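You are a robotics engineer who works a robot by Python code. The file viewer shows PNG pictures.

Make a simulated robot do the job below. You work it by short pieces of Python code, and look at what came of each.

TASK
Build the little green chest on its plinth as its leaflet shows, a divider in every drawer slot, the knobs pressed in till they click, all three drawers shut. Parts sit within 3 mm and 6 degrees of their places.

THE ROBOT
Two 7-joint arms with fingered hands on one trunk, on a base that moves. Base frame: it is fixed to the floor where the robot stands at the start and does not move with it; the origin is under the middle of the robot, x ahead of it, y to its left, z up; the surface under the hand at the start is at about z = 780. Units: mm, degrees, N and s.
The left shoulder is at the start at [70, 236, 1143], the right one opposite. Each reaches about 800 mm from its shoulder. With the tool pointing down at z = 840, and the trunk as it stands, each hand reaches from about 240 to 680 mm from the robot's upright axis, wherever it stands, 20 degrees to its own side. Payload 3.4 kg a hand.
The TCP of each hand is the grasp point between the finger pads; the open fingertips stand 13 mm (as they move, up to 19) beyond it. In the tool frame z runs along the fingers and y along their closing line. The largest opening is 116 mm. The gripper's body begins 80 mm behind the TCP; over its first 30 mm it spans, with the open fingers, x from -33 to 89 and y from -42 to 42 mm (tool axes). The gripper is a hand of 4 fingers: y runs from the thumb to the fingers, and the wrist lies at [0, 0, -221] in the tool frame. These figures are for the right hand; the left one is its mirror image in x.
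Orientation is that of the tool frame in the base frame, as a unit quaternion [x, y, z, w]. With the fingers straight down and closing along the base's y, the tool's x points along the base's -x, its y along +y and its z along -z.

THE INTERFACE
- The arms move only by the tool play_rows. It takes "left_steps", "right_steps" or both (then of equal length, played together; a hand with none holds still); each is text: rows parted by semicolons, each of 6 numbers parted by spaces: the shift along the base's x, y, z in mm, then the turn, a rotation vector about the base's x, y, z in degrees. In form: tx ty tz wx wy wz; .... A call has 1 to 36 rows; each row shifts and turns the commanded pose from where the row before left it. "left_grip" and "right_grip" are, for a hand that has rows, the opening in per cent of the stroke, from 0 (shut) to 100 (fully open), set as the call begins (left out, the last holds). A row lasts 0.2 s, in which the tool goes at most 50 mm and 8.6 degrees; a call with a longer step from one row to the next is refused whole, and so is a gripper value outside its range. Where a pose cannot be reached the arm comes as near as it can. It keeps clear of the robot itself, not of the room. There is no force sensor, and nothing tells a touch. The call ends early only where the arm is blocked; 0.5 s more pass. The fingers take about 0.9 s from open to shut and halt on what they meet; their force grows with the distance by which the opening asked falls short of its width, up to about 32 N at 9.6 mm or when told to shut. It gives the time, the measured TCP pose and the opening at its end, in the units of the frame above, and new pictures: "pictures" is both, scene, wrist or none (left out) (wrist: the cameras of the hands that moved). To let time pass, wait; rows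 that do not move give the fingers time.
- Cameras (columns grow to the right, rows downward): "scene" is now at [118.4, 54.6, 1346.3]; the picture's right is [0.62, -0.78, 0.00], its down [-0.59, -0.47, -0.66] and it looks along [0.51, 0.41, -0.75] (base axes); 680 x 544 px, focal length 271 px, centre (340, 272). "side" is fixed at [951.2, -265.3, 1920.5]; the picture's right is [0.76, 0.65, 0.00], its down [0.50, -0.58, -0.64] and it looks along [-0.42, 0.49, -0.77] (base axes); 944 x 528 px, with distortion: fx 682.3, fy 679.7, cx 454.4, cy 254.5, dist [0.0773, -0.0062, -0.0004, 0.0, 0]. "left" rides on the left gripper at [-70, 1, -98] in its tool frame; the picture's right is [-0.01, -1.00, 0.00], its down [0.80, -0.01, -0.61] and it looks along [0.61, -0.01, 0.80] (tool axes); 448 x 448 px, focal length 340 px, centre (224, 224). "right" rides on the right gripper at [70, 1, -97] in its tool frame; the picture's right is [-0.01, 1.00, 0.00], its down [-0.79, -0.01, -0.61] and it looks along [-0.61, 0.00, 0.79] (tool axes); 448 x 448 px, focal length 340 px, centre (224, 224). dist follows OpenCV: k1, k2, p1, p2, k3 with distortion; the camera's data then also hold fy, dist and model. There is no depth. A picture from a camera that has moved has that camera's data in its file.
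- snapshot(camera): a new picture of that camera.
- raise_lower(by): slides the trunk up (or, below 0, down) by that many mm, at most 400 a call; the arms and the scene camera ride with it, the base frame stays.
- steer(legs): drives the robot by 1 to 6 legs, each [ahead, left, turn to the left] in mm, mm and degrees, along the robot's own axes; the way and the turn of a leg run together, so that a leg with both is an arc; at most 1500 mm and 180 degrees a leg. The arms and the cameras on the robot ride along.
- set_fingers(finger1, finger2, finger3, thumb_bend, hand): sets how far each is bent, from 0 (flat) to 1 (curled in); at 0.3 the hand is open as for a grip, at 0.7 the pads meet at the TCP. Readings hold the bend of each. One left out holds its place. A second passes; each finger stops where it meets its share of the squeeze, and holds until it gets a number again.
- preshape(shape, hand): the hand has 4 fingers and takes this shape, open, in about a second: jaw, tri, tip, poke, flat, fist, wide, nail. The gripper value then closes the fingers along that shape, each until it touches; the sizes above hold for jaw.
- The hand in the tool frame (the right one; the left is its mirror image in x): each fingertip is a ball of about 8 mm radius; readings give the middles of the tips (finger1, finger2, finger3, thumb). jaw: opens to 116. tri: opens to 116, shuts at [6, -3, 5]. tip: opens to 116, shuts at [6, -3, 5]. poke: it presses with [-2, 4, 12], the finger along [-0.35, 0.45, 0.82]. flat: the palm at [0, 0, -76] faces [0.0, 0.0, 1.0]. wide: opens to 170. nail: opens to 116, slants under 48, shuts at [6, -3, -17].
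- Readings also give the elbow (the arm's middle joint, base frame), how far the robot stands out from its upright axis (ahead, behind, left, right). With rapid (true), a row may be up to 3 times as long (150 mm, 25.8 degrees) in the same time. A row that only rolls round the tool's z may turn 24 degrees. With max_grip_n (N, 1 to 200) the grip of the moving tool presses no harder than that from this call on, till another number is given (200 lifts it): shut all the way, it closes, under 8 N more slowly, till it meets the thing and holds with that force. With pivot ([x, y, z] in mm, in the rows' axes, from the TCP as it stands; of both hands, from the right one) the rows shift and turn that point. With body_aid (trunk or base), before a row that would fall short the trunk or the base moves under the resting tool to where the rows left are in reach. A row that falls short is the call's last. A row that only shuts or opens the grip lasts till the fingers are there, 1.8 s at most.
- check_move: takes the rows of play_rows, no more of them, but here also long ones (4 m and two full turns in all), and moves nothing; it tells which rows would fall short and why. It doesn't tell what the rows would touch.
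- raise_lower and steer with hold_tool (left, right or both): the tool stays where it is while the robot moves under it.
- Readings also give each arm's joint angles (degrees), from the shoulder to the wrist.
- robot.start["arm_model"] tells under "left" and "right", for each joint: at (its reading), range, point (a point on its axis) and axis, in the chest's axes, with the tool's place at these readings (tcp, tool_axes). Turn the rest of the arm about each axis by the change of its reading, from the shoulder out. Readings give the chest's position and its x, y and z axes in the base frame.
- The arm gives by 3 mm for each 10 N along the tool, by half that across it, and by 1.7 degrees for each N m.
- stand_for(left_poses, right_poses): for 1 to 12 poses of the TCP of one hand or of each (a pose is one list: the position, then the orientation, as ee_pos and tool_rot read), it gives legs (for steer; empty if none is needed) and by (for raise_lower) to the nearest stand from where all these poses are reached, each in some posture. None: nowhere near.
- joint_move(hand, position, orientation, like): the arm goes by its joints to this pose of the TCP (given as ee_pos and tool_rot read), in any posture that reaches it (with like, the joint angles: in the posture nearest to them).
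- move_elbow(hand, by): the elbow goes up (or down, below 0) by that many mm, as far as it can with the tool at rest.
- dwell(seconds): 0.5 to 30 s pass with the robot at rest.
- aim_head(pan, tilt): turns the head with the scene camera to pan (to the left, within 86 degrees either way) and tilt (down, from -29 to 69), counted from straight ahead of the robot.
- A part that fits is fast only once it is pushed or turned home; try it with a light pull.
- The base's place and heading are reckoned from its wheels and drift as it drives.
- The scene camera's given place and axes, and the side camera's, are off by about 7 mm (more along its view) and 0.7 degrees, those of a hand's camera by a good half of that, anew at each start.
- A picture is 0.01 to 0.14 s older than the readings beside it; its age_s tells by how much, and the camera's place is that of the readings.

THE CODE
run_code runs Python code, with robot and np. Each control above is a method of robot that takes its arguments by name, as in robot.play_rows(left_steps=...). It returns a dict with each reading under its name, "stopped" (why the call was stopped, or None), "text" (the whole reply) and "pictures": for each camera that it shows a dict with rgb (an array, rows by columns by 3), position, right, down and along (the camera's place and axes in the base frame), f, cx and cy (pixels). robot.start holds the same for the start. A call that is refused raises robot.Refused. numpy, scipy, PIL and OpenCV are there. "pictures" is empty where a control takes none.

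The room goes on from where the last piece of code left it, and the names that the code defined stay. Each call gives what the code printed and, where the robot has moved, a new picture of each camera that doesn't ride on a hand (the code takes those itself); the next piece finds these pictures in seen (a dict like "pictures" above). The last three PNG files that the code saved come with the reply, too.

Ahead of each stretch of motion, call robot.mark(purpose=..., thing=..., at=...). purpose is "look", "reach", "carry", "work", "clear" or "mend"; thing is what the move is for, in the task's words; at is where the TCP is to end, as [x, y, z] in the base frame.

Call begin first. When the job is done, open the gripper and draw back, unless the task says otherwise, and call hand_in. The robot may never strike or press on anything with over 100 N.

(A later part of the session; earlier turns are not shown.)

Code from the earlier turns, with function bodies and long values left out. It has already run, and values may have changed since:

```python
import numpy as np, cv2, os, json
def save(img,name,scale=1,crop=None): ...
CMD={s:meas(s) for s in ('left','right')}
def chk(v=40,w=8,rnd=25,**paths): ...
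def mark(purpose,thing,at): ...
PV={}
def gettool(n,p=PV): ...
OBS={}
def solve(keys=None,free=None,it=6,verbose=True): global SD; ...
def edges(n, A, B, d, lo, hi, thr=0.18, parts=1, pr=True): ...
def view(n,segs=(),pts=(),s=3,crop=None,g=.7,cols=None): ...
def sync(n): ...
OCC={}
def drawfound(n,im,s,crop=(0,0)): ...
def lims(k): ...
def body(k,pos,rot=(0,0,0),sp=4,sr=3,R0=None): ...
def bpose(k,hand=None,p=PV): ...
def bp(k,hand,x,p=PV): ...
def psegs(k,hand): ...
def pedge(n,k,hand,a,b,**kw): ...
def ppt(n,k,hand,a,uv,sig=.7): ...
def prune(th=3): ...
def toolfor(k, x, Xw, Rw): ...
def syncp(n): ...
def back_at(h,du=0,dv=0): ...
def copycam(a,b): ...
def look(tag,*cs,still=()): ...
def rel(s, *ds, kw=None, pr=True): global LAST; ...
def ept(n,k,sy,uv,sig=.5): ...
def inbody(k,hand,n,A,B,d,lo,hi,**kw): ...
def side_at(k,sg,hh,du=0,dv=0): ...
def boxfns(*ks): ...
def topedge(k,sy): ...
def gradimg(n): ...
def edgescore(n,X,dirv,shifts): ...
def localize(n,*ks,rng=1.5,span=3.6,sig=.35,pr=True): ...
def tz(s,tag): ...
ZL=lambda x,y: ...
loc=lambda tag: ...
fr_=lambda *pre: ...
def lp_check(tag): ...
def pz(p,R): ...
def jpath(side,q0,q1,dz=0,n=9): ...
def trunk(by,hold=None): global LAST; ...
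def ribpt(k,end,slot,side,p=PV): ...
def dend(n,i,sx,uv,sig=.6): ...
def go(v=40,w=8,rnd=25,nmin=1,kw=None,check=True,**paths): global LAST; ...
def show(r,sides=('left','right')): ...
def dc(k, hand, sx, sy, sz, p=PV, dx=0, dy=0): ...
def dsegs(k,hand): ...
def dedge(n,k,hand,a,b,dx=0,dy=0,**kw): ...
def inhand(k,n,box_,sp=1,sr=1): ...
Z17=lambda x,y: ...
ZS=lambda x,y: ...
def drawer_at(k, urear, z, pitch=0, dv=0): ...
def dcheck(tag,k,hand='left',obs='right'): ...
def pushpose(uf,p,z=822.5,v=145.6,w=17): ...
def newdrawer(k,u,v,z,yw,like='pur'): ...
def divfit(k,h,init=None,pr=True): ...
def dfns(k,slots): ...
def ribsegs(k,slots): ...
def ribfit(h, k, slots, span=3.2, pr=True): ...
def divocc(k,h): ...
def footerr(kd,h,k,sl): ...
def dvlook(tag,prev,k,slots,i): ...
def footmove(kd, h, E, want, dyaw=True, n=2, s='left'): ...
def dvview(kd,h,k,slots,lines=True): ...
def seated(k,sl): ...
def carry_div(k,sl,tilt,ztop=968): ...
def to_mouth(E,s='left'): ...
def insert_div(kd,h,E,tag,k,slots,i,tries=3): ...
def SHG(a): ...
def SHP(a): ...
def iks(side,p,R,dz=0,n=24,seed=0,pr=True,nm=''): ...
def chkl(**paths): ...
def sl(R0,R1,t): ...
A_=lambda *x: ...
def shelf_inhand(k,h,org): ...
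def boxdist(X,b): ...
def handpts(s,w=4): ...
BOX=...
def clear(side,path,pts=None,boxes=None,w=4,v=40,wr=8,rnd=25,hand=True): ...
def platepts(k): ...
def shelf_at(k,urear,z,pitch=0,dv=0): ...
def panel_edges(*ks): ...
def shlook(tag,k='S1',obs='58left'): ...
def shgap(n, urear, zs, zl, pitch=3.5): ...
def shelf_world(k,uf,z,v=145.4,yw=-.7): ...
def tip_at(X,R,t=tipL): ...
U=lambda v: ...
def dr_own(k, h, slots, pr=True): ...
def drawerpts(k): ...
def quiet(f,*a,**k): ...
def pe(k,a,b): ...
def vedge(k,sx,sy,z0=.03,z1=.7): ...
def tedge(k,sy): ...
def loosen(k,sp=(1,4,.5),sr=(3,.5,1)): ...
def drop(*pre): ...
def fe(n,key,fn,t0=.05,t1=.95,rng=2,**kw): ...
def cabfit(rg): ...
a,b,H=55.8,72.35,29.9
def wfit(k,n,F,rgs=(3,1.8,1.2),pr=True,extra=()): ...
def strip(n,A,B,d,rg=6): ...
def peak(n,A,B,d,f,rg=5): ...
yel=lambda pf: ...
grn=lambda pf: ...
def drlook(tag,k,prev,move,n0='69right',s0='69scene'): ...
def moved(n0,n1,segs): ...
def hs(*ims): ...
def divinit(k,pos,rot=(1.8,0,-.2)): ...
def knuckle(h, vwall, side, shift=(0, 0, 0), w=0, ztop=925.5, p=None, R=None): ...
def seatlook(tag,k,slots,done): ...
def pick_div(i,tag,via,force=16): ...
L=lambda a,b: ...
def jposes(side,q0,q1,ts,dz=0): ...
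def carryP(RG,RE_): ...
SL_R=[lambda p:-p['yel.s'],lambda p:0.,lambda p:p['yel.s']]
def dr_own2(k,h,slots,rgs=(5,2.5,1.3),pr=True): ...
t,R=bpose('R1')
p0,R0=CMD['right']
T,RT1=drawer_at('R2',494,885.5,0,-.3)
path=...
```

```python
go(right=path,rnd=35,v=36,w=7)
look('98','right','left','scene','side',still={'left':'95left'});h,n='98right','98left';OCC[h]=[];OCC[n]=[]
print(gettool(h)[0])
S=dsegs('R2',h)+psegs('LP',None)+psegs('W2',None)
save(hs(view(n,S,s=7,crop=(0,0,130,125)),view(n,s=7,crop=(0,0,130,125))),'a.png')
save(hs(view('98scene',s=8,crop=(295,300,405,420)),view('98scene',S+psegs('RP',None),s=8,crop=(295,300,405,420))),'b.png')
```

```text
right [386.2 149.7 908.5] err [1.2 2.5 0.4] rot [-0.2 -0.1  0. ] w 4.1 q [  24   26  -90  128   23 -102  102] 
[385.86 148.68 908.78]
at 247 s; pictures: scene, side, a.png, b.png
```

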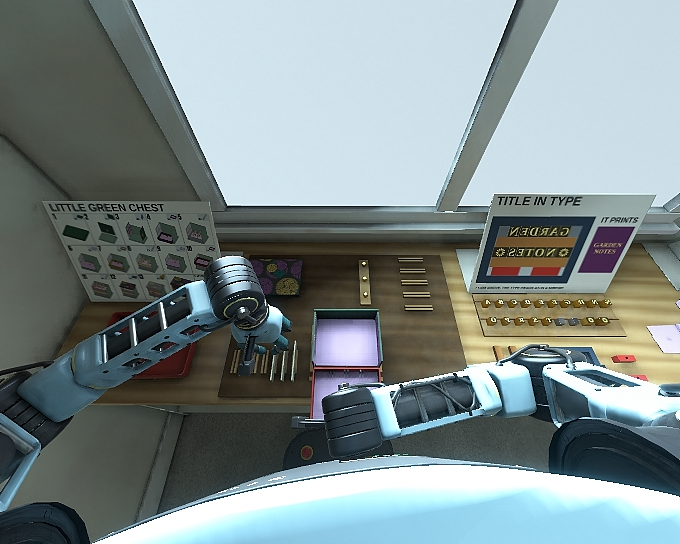

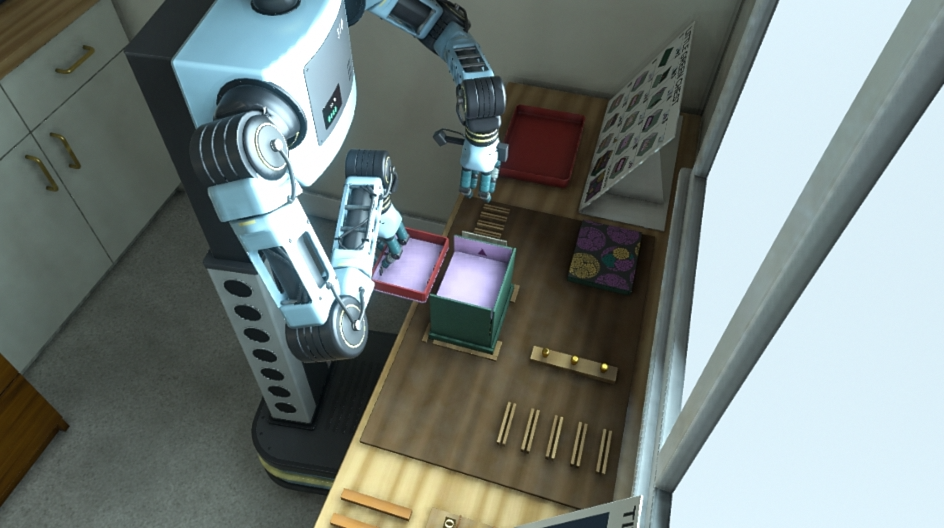

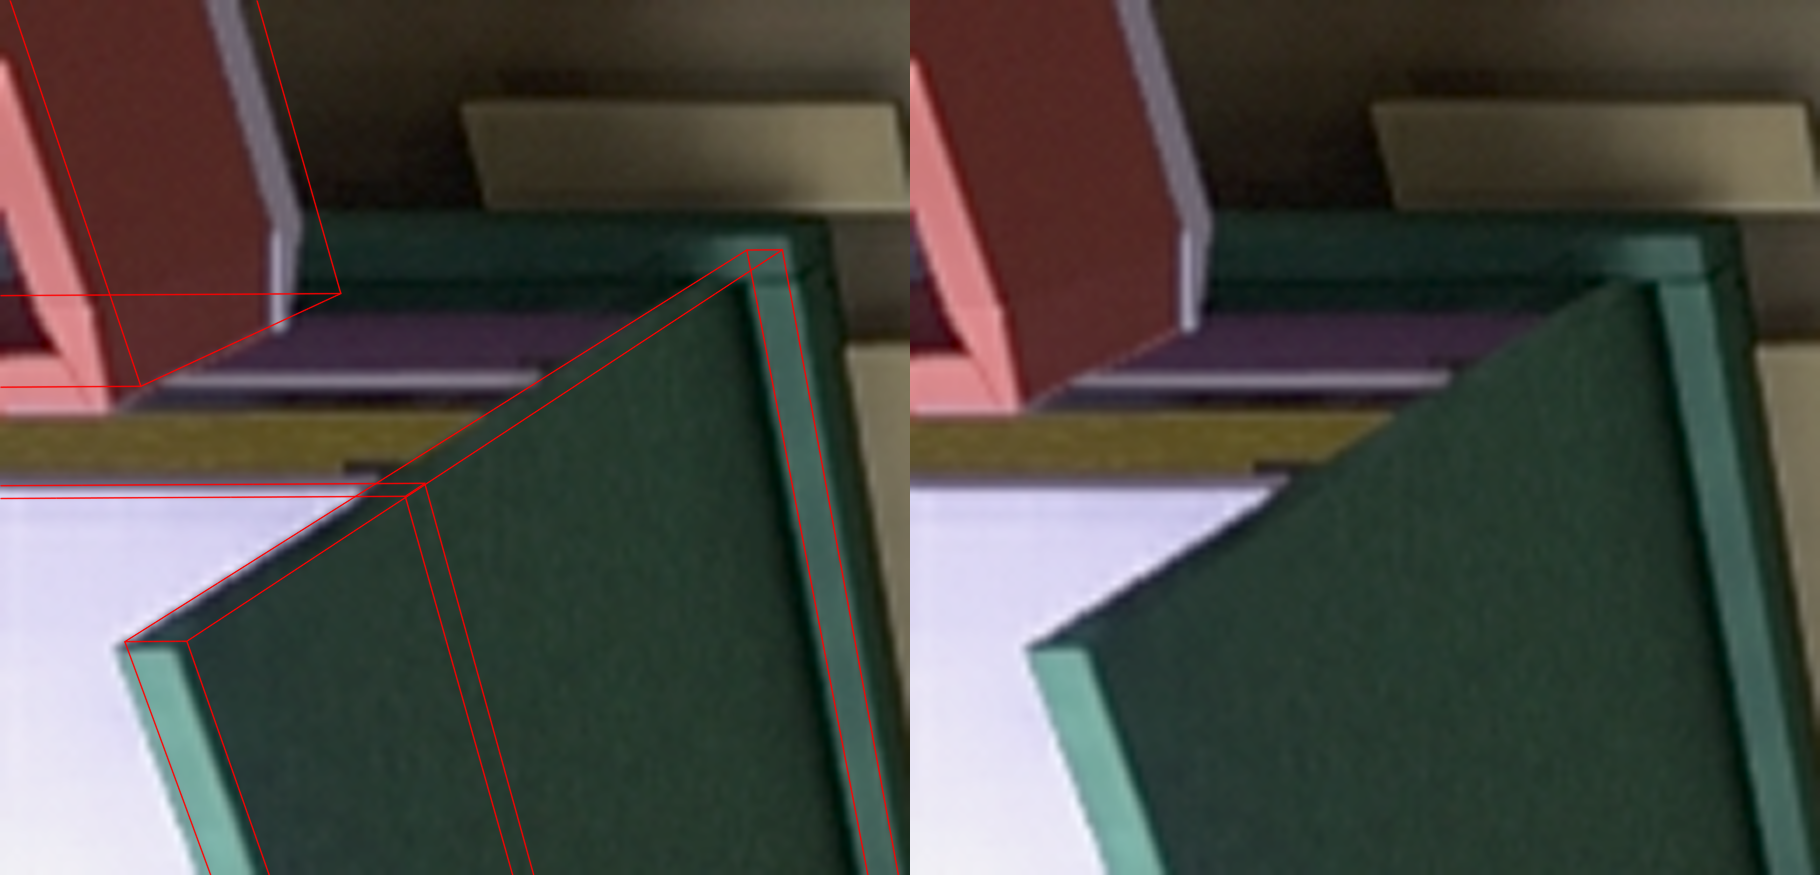

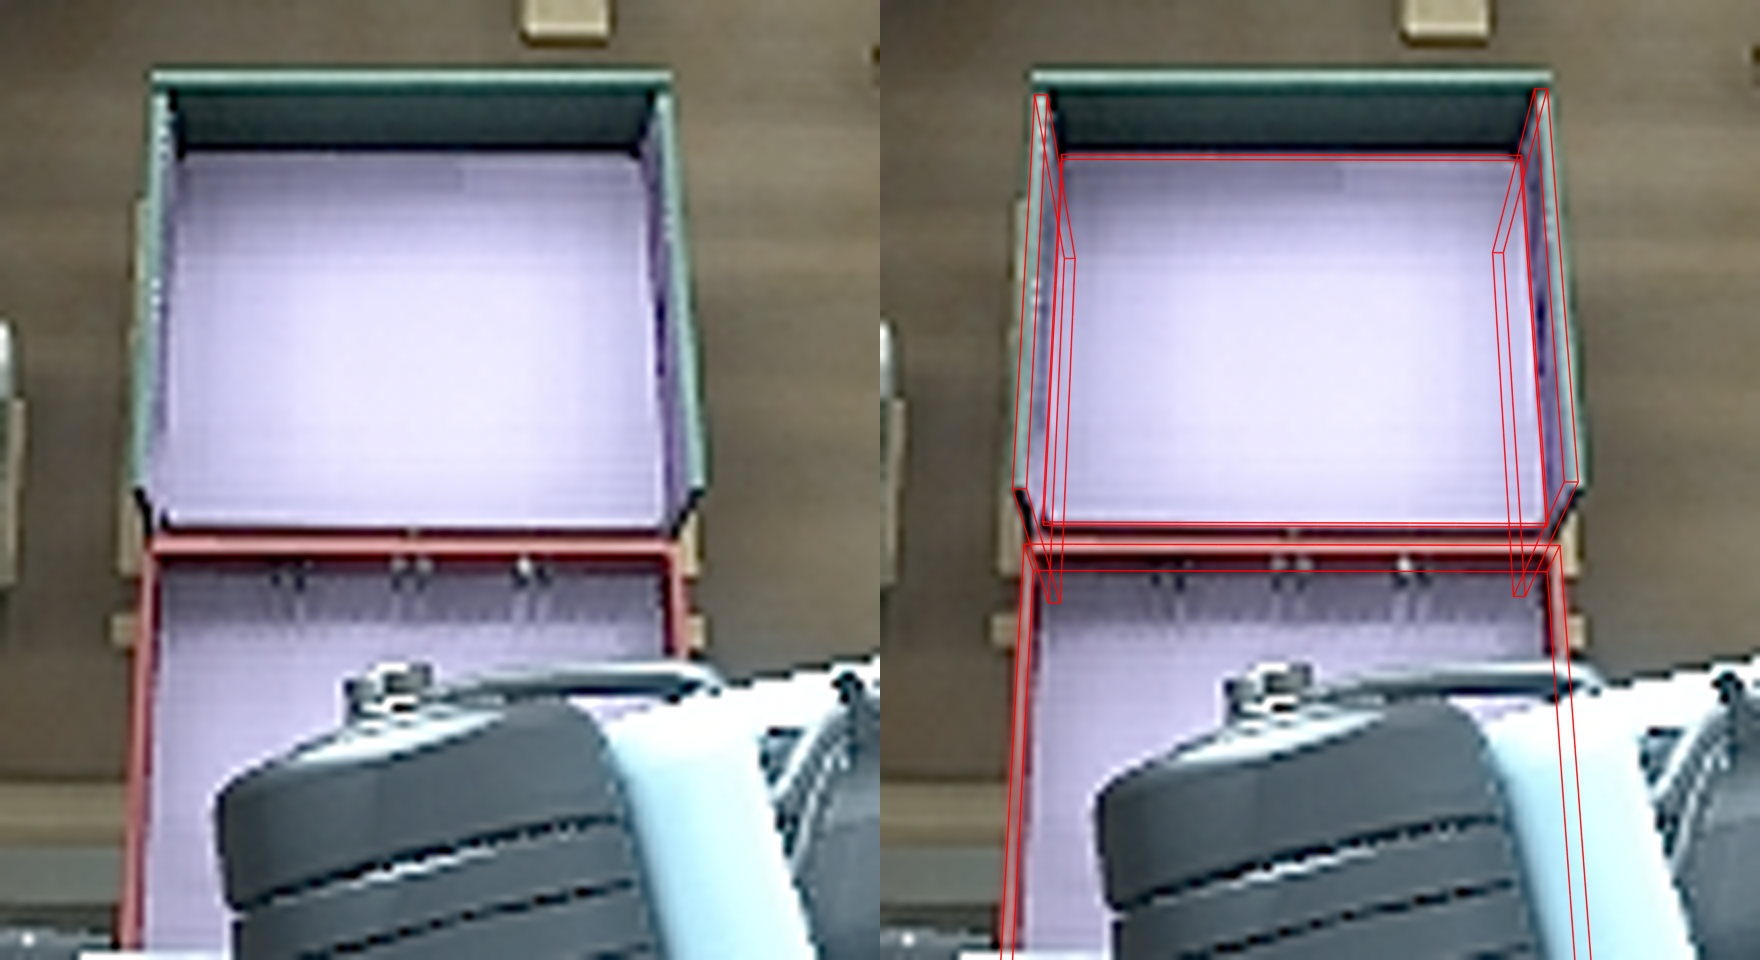

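```python
sync(h);mark('work','red drawer',A_(514,145,905))
rel('right',(4,-.4,-.3),(8,-.3,-.5),(8,-.1,-.4),(5,-.06,0),(3,-.04,0))
look('99','right','left','scene',still={'left':'95left','scene':'98scene'});h,n='99right','99left';OCC[h]=[];OCC[n]=[]
for c in ((-1,-1,1),(-1,1,1),(1,-1,1),(1,1,1)): print(c,dc('R2',h,*c))
S=dsegs('R2',h)+psegs('LP',None)+psegs('W2',None)
save(hs(view(n,S,s=7,crop=(0,0,130,125)),view(n,s=7,crop=(0,0,130,125))),'a.png')
save(hs(view('99scene',s=8,crop=(295,300,405,410)),view(h,s=2)),'b.png')
```

```text
right [414.6 146.9 909.5] err [ 0.7 -0.8  1.9] rot [-0.2 -0.1 -0. ] w 4.1 q [  26   27  -86  126   26 -100   99] 
(-1, -1, 1) [410.68  73.88 887.14]
(-1, 1, 1) [412.62 218.53 886.87]
(1, -1, 1) [522.48  72.38 887.01]
(1, 1, 1) [524.41 217.03 886.74]
at 249 s; pictures: scene, side, a.png, b.png
```

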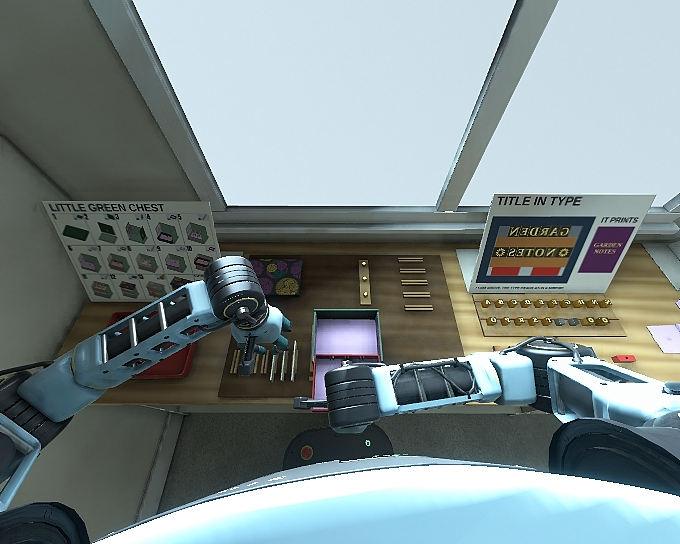

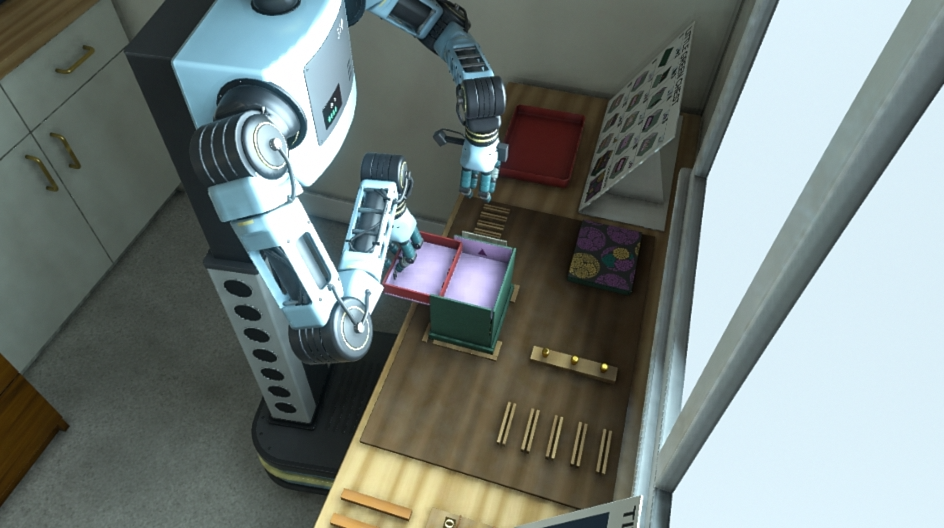

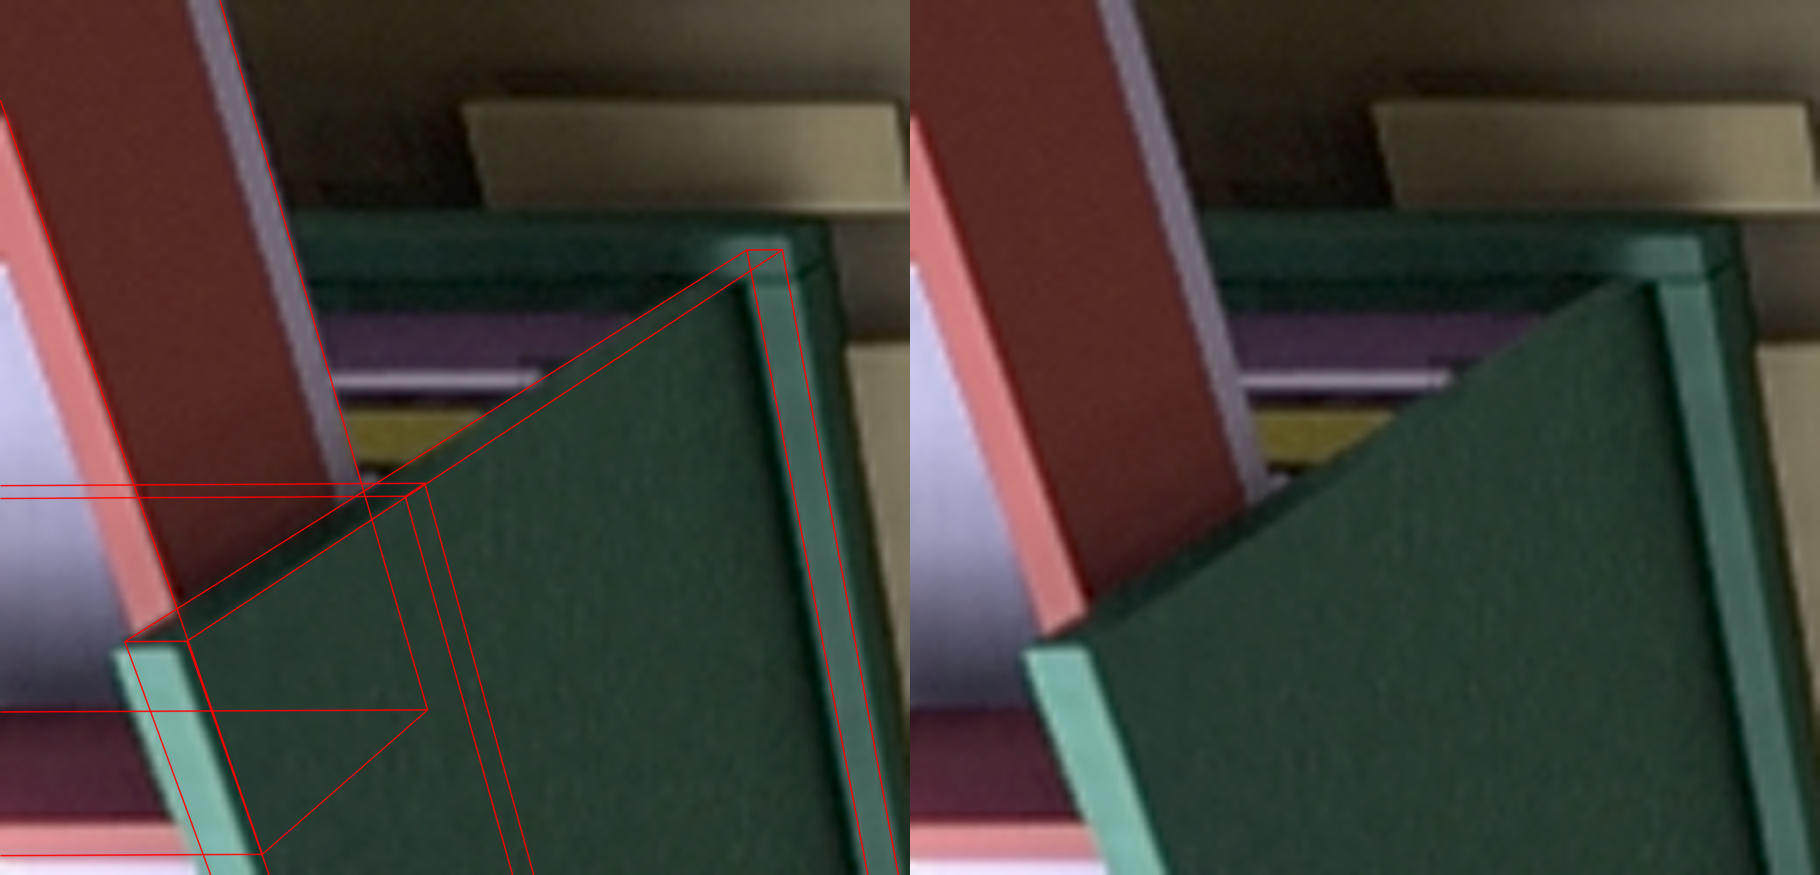

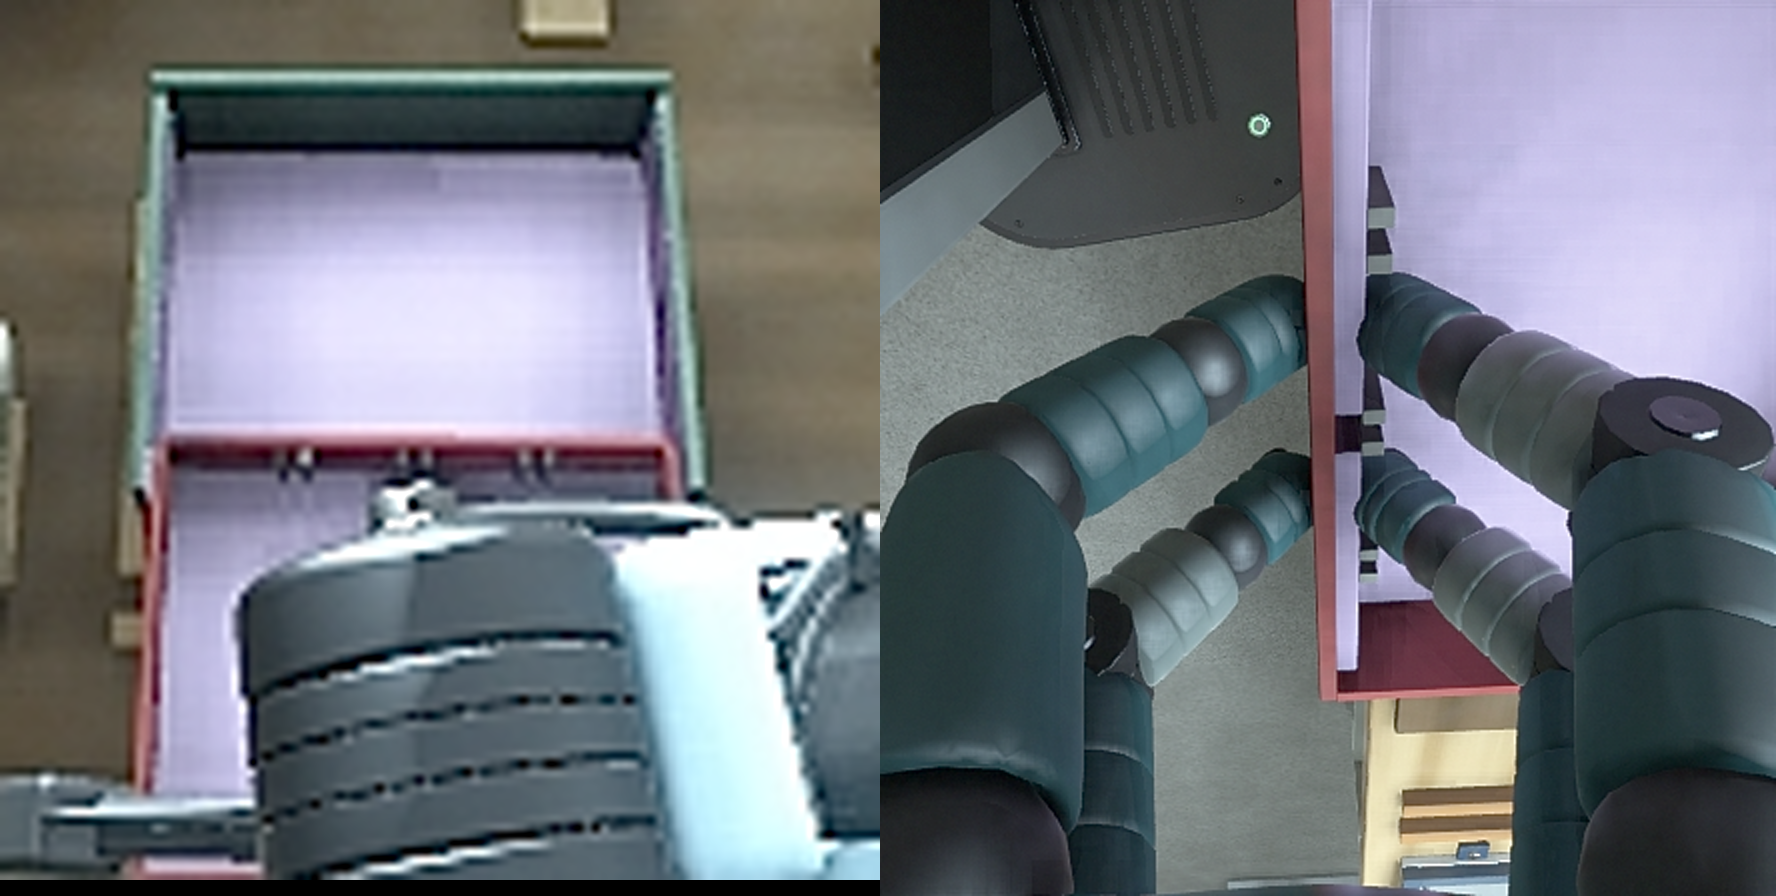

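```python
look('100','scene','side','left','right')
save(hs(view('100left',dsegs('R2','100right'),s=2),view('100right',dsegs('R2','100right'),s=2)),'a.png')
save(view('100scene',s=2),'b.png')
print(CMD['right'][0],gettool('100right')[0])
```

```text
[413.86 147.78 907.58] [414.48 146.37 909.63]
at 249 s; pictures: a.png, b.png
```

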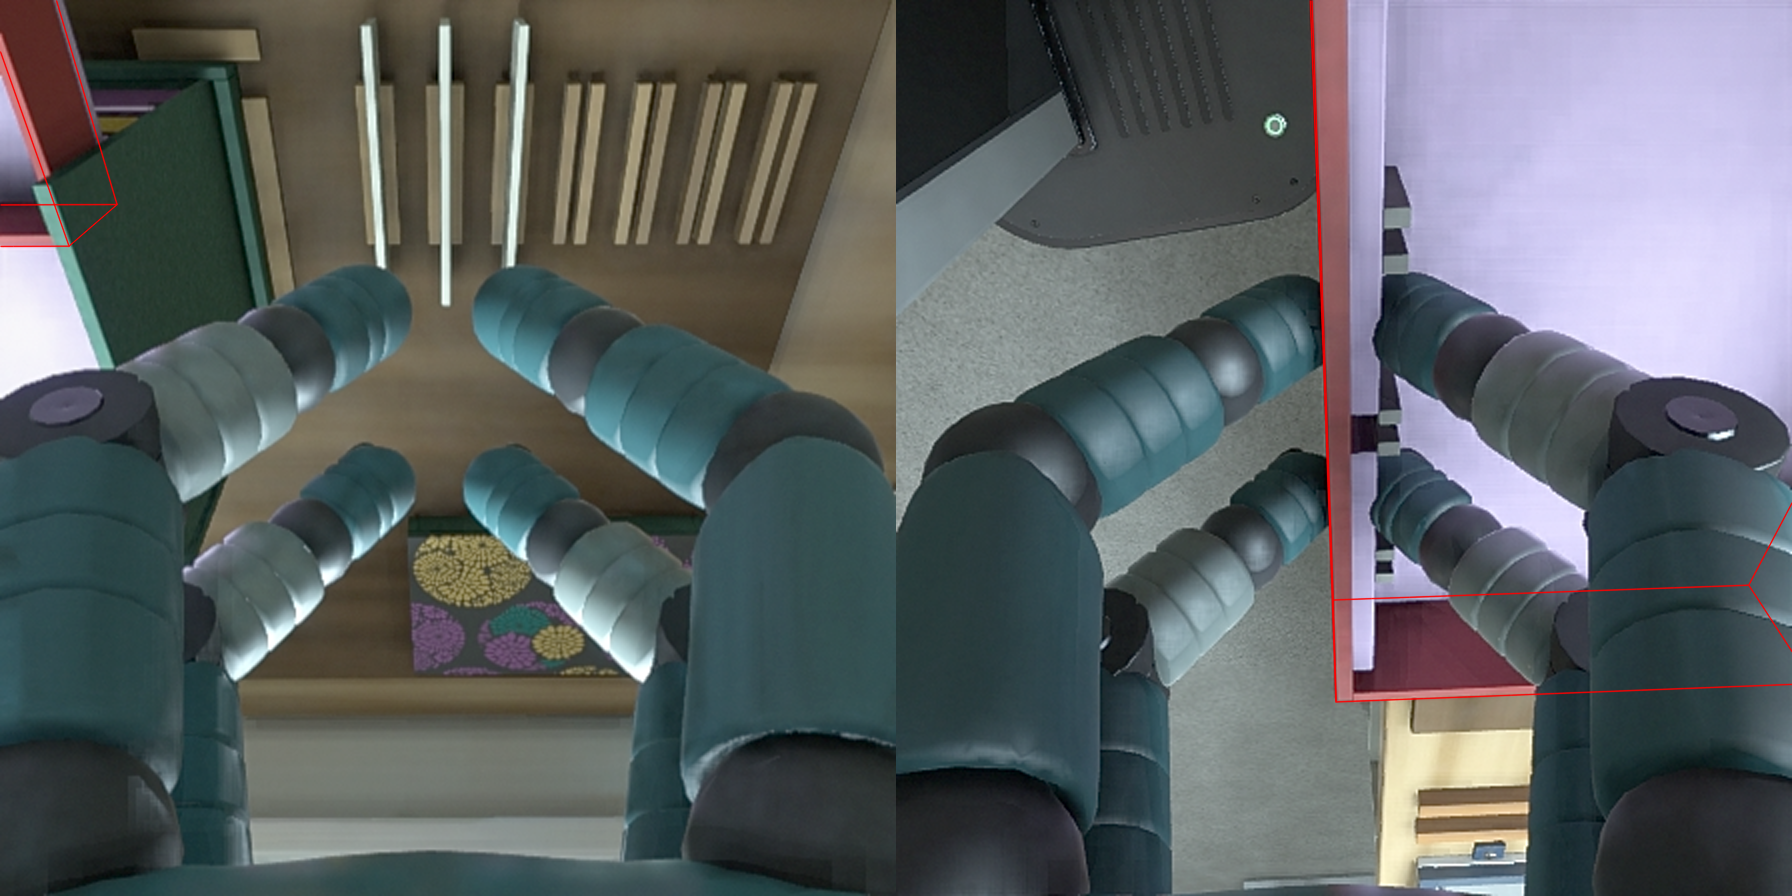

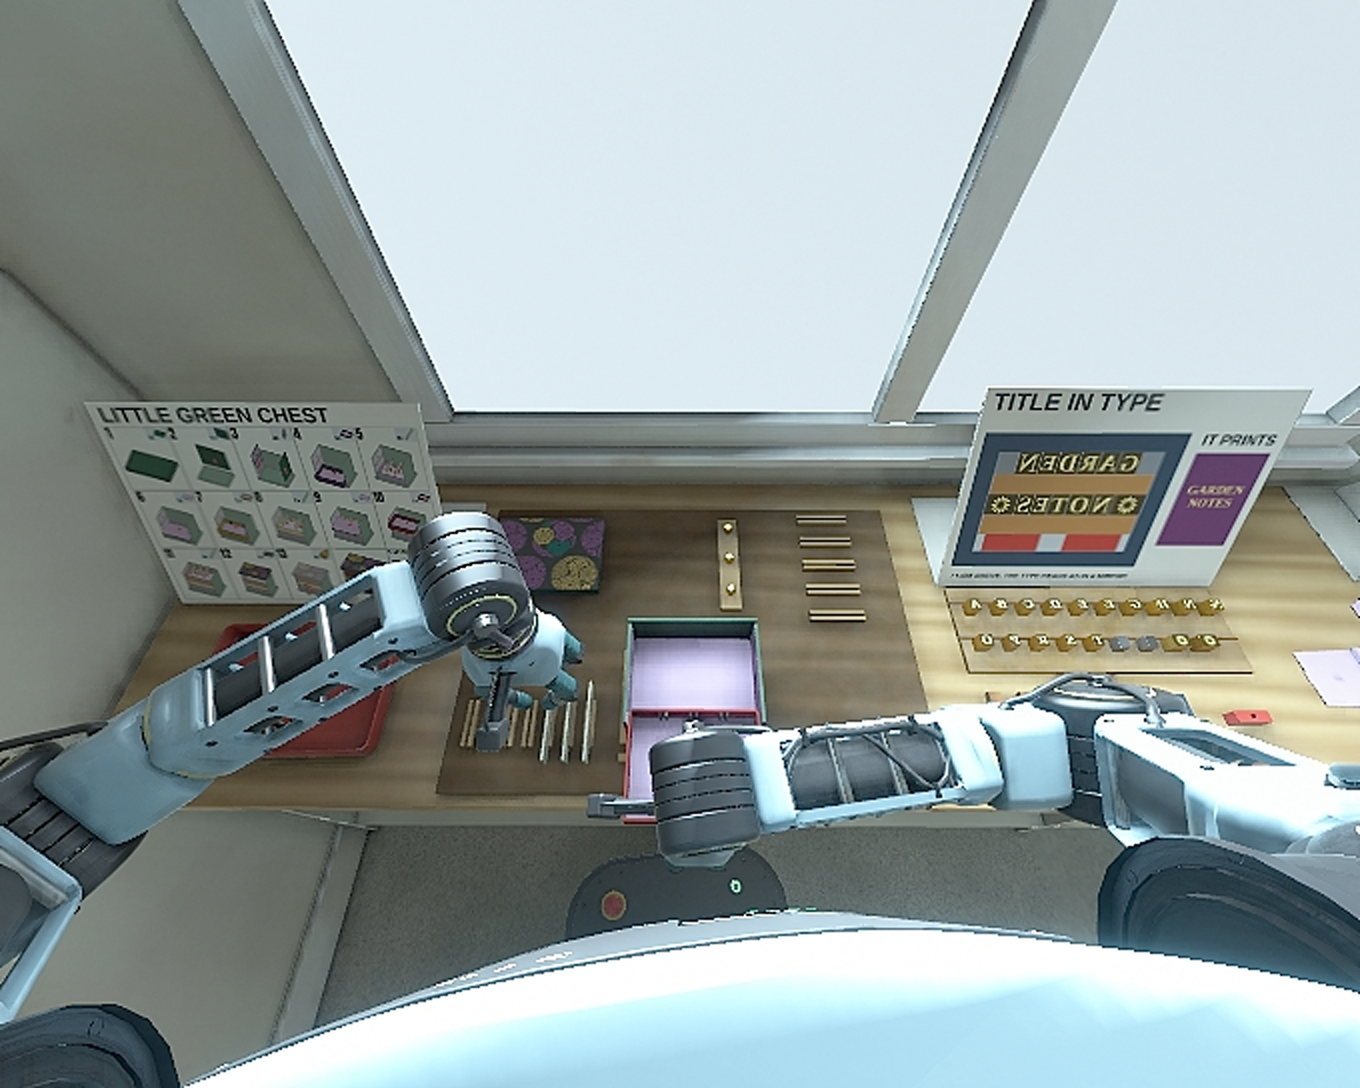

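```python
mark('carry','red drawer',[512.5,145.5,904.5])
rel('right',(14,-.18,-.6),(22,-.28,-.9),(16,-.2,-.7))
look('101','scene','left','right',still={'left':'100left'})
for sx,sy,sz in [(-1,-1,0),(-1,1,0),(1,-1,0),(1,1,0),(1,1,1),(-1,1,1)]: print((sx,sy,sz),dc('R2','101right',sx,sy,sz))
save(hs(view('101left',dsegs('R2','101right'),s=4,crop=(0,0,200,260)),view('100left',dsegs('R2','100right'),s=4,crop=(0,0,200,260))),'a.png')
save(hs(view('101scene',s=6,crop=(290,290,410,420)),view('101right',s=2)),'b.png')
```

```text
right [466.3 147.4 907.7] err [0.4 0.3 2.3] rot [-0.2  0.1 -0. ] w 4.3 q [ 30  28 -82 121  32 -97  93] 
(-1, -1, 0) [462.23  74.98 915.  ]
(-1, 1, 0) [464.   219.63 914.7 ]
(1, -1, 0) [574.03  73.61 914.7 ]
(1, 1, 0) [575.8  218.26 914.4 ]
(1, 1, 1) [575.72 218.2  884.52]
(-1, 1, 1) [463.92 219.56 884.81]
at 250 s; pictures: scene, side, a.png, b.png
```

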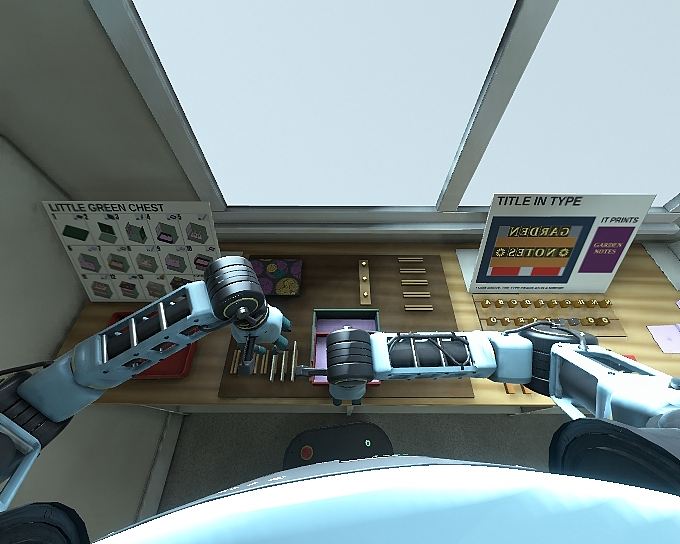

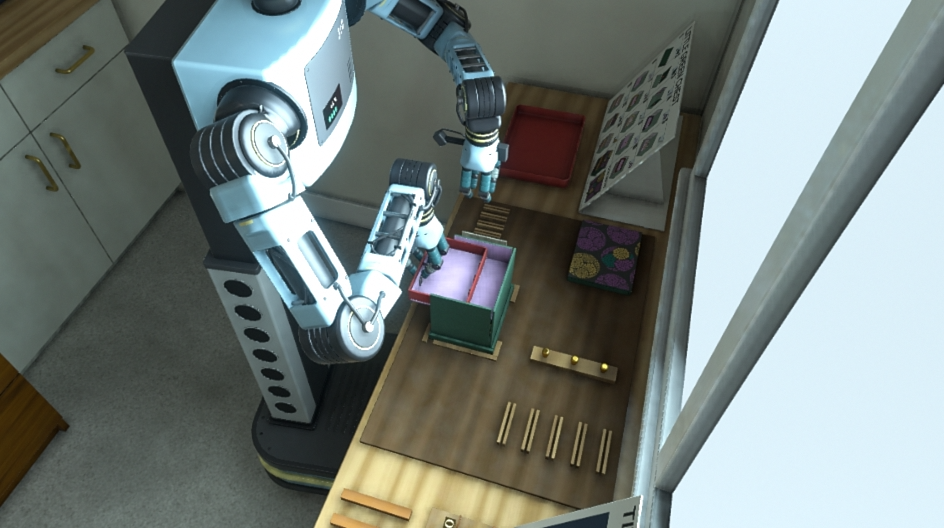

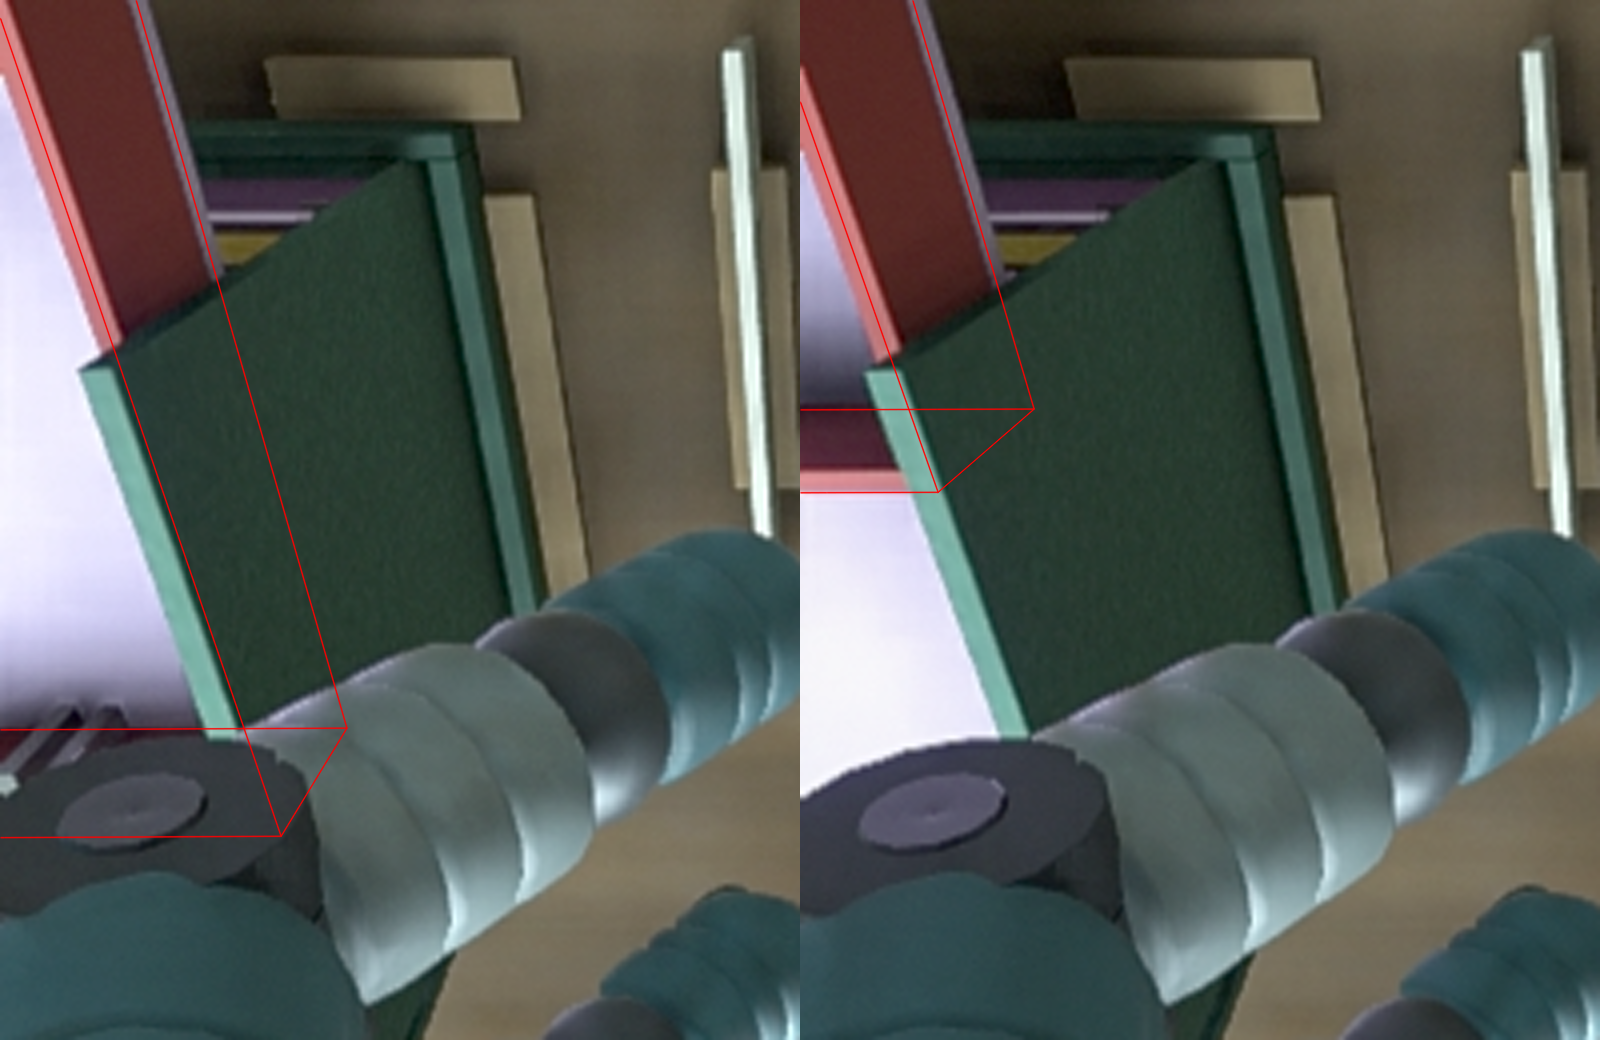

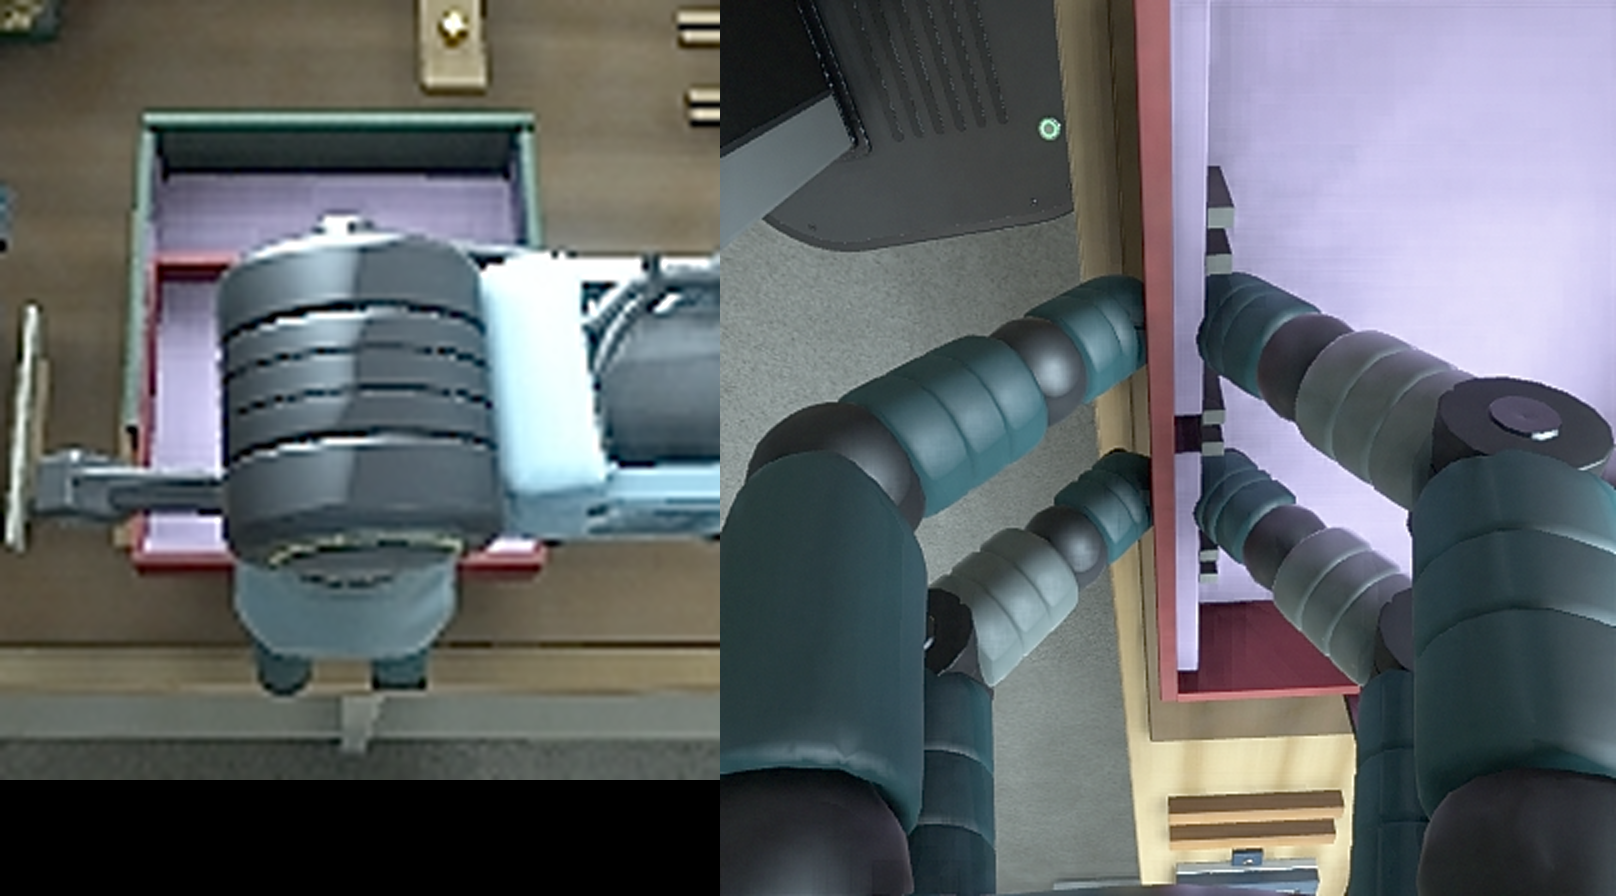

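```python
rel('right',(12,-.5,-.6),(17,-.45,-.8),(10.5,-.2,-.5))
look('102','scene','left','right',still={'left':'100left'})
for sx,sy,sz in [(-1,-1,0),(-1,1,0),(1,-1,0),(1,1,0),(1,1,1),(-1,1,1)]: print((sx,sy,sz),dc('R2','102right',sx,sy,sz))
save(hs(view('102left',dsegs('R2','102right'),s=4,crop=(0,0,200,260)),view('101left',dsegs('R2','101right'),s=4,crop=(0,0,200,260))),'a.png')
save(hs(view('102scene',s=6,crop=(290,290,410,420)),view('102right',psegs('RP',None),s=2)),'b.png')
```

```text
right [505.3 144.8 903.4] err [-0.1 -1.1 -0.1] rot [-0.2  0.1 -0. ] w 4.3 q [ 33  28 -78 117  36 -95  88] 
(-1, -1, 0) [501.44  71.51 911.01]
(-1, 1, 0) [503.4  216.16 910.89]
(1, -1, 0) [613.23  70.   911.03]
(1, 1, 0) [615.19 214.64 910.91]
(1, 1, 1) [615.2  214.62 881.03]
(-1, 1, 1) [503.4  216.14 881.01]
at 251 s; pictures: scene, side, a.png, b.png
```

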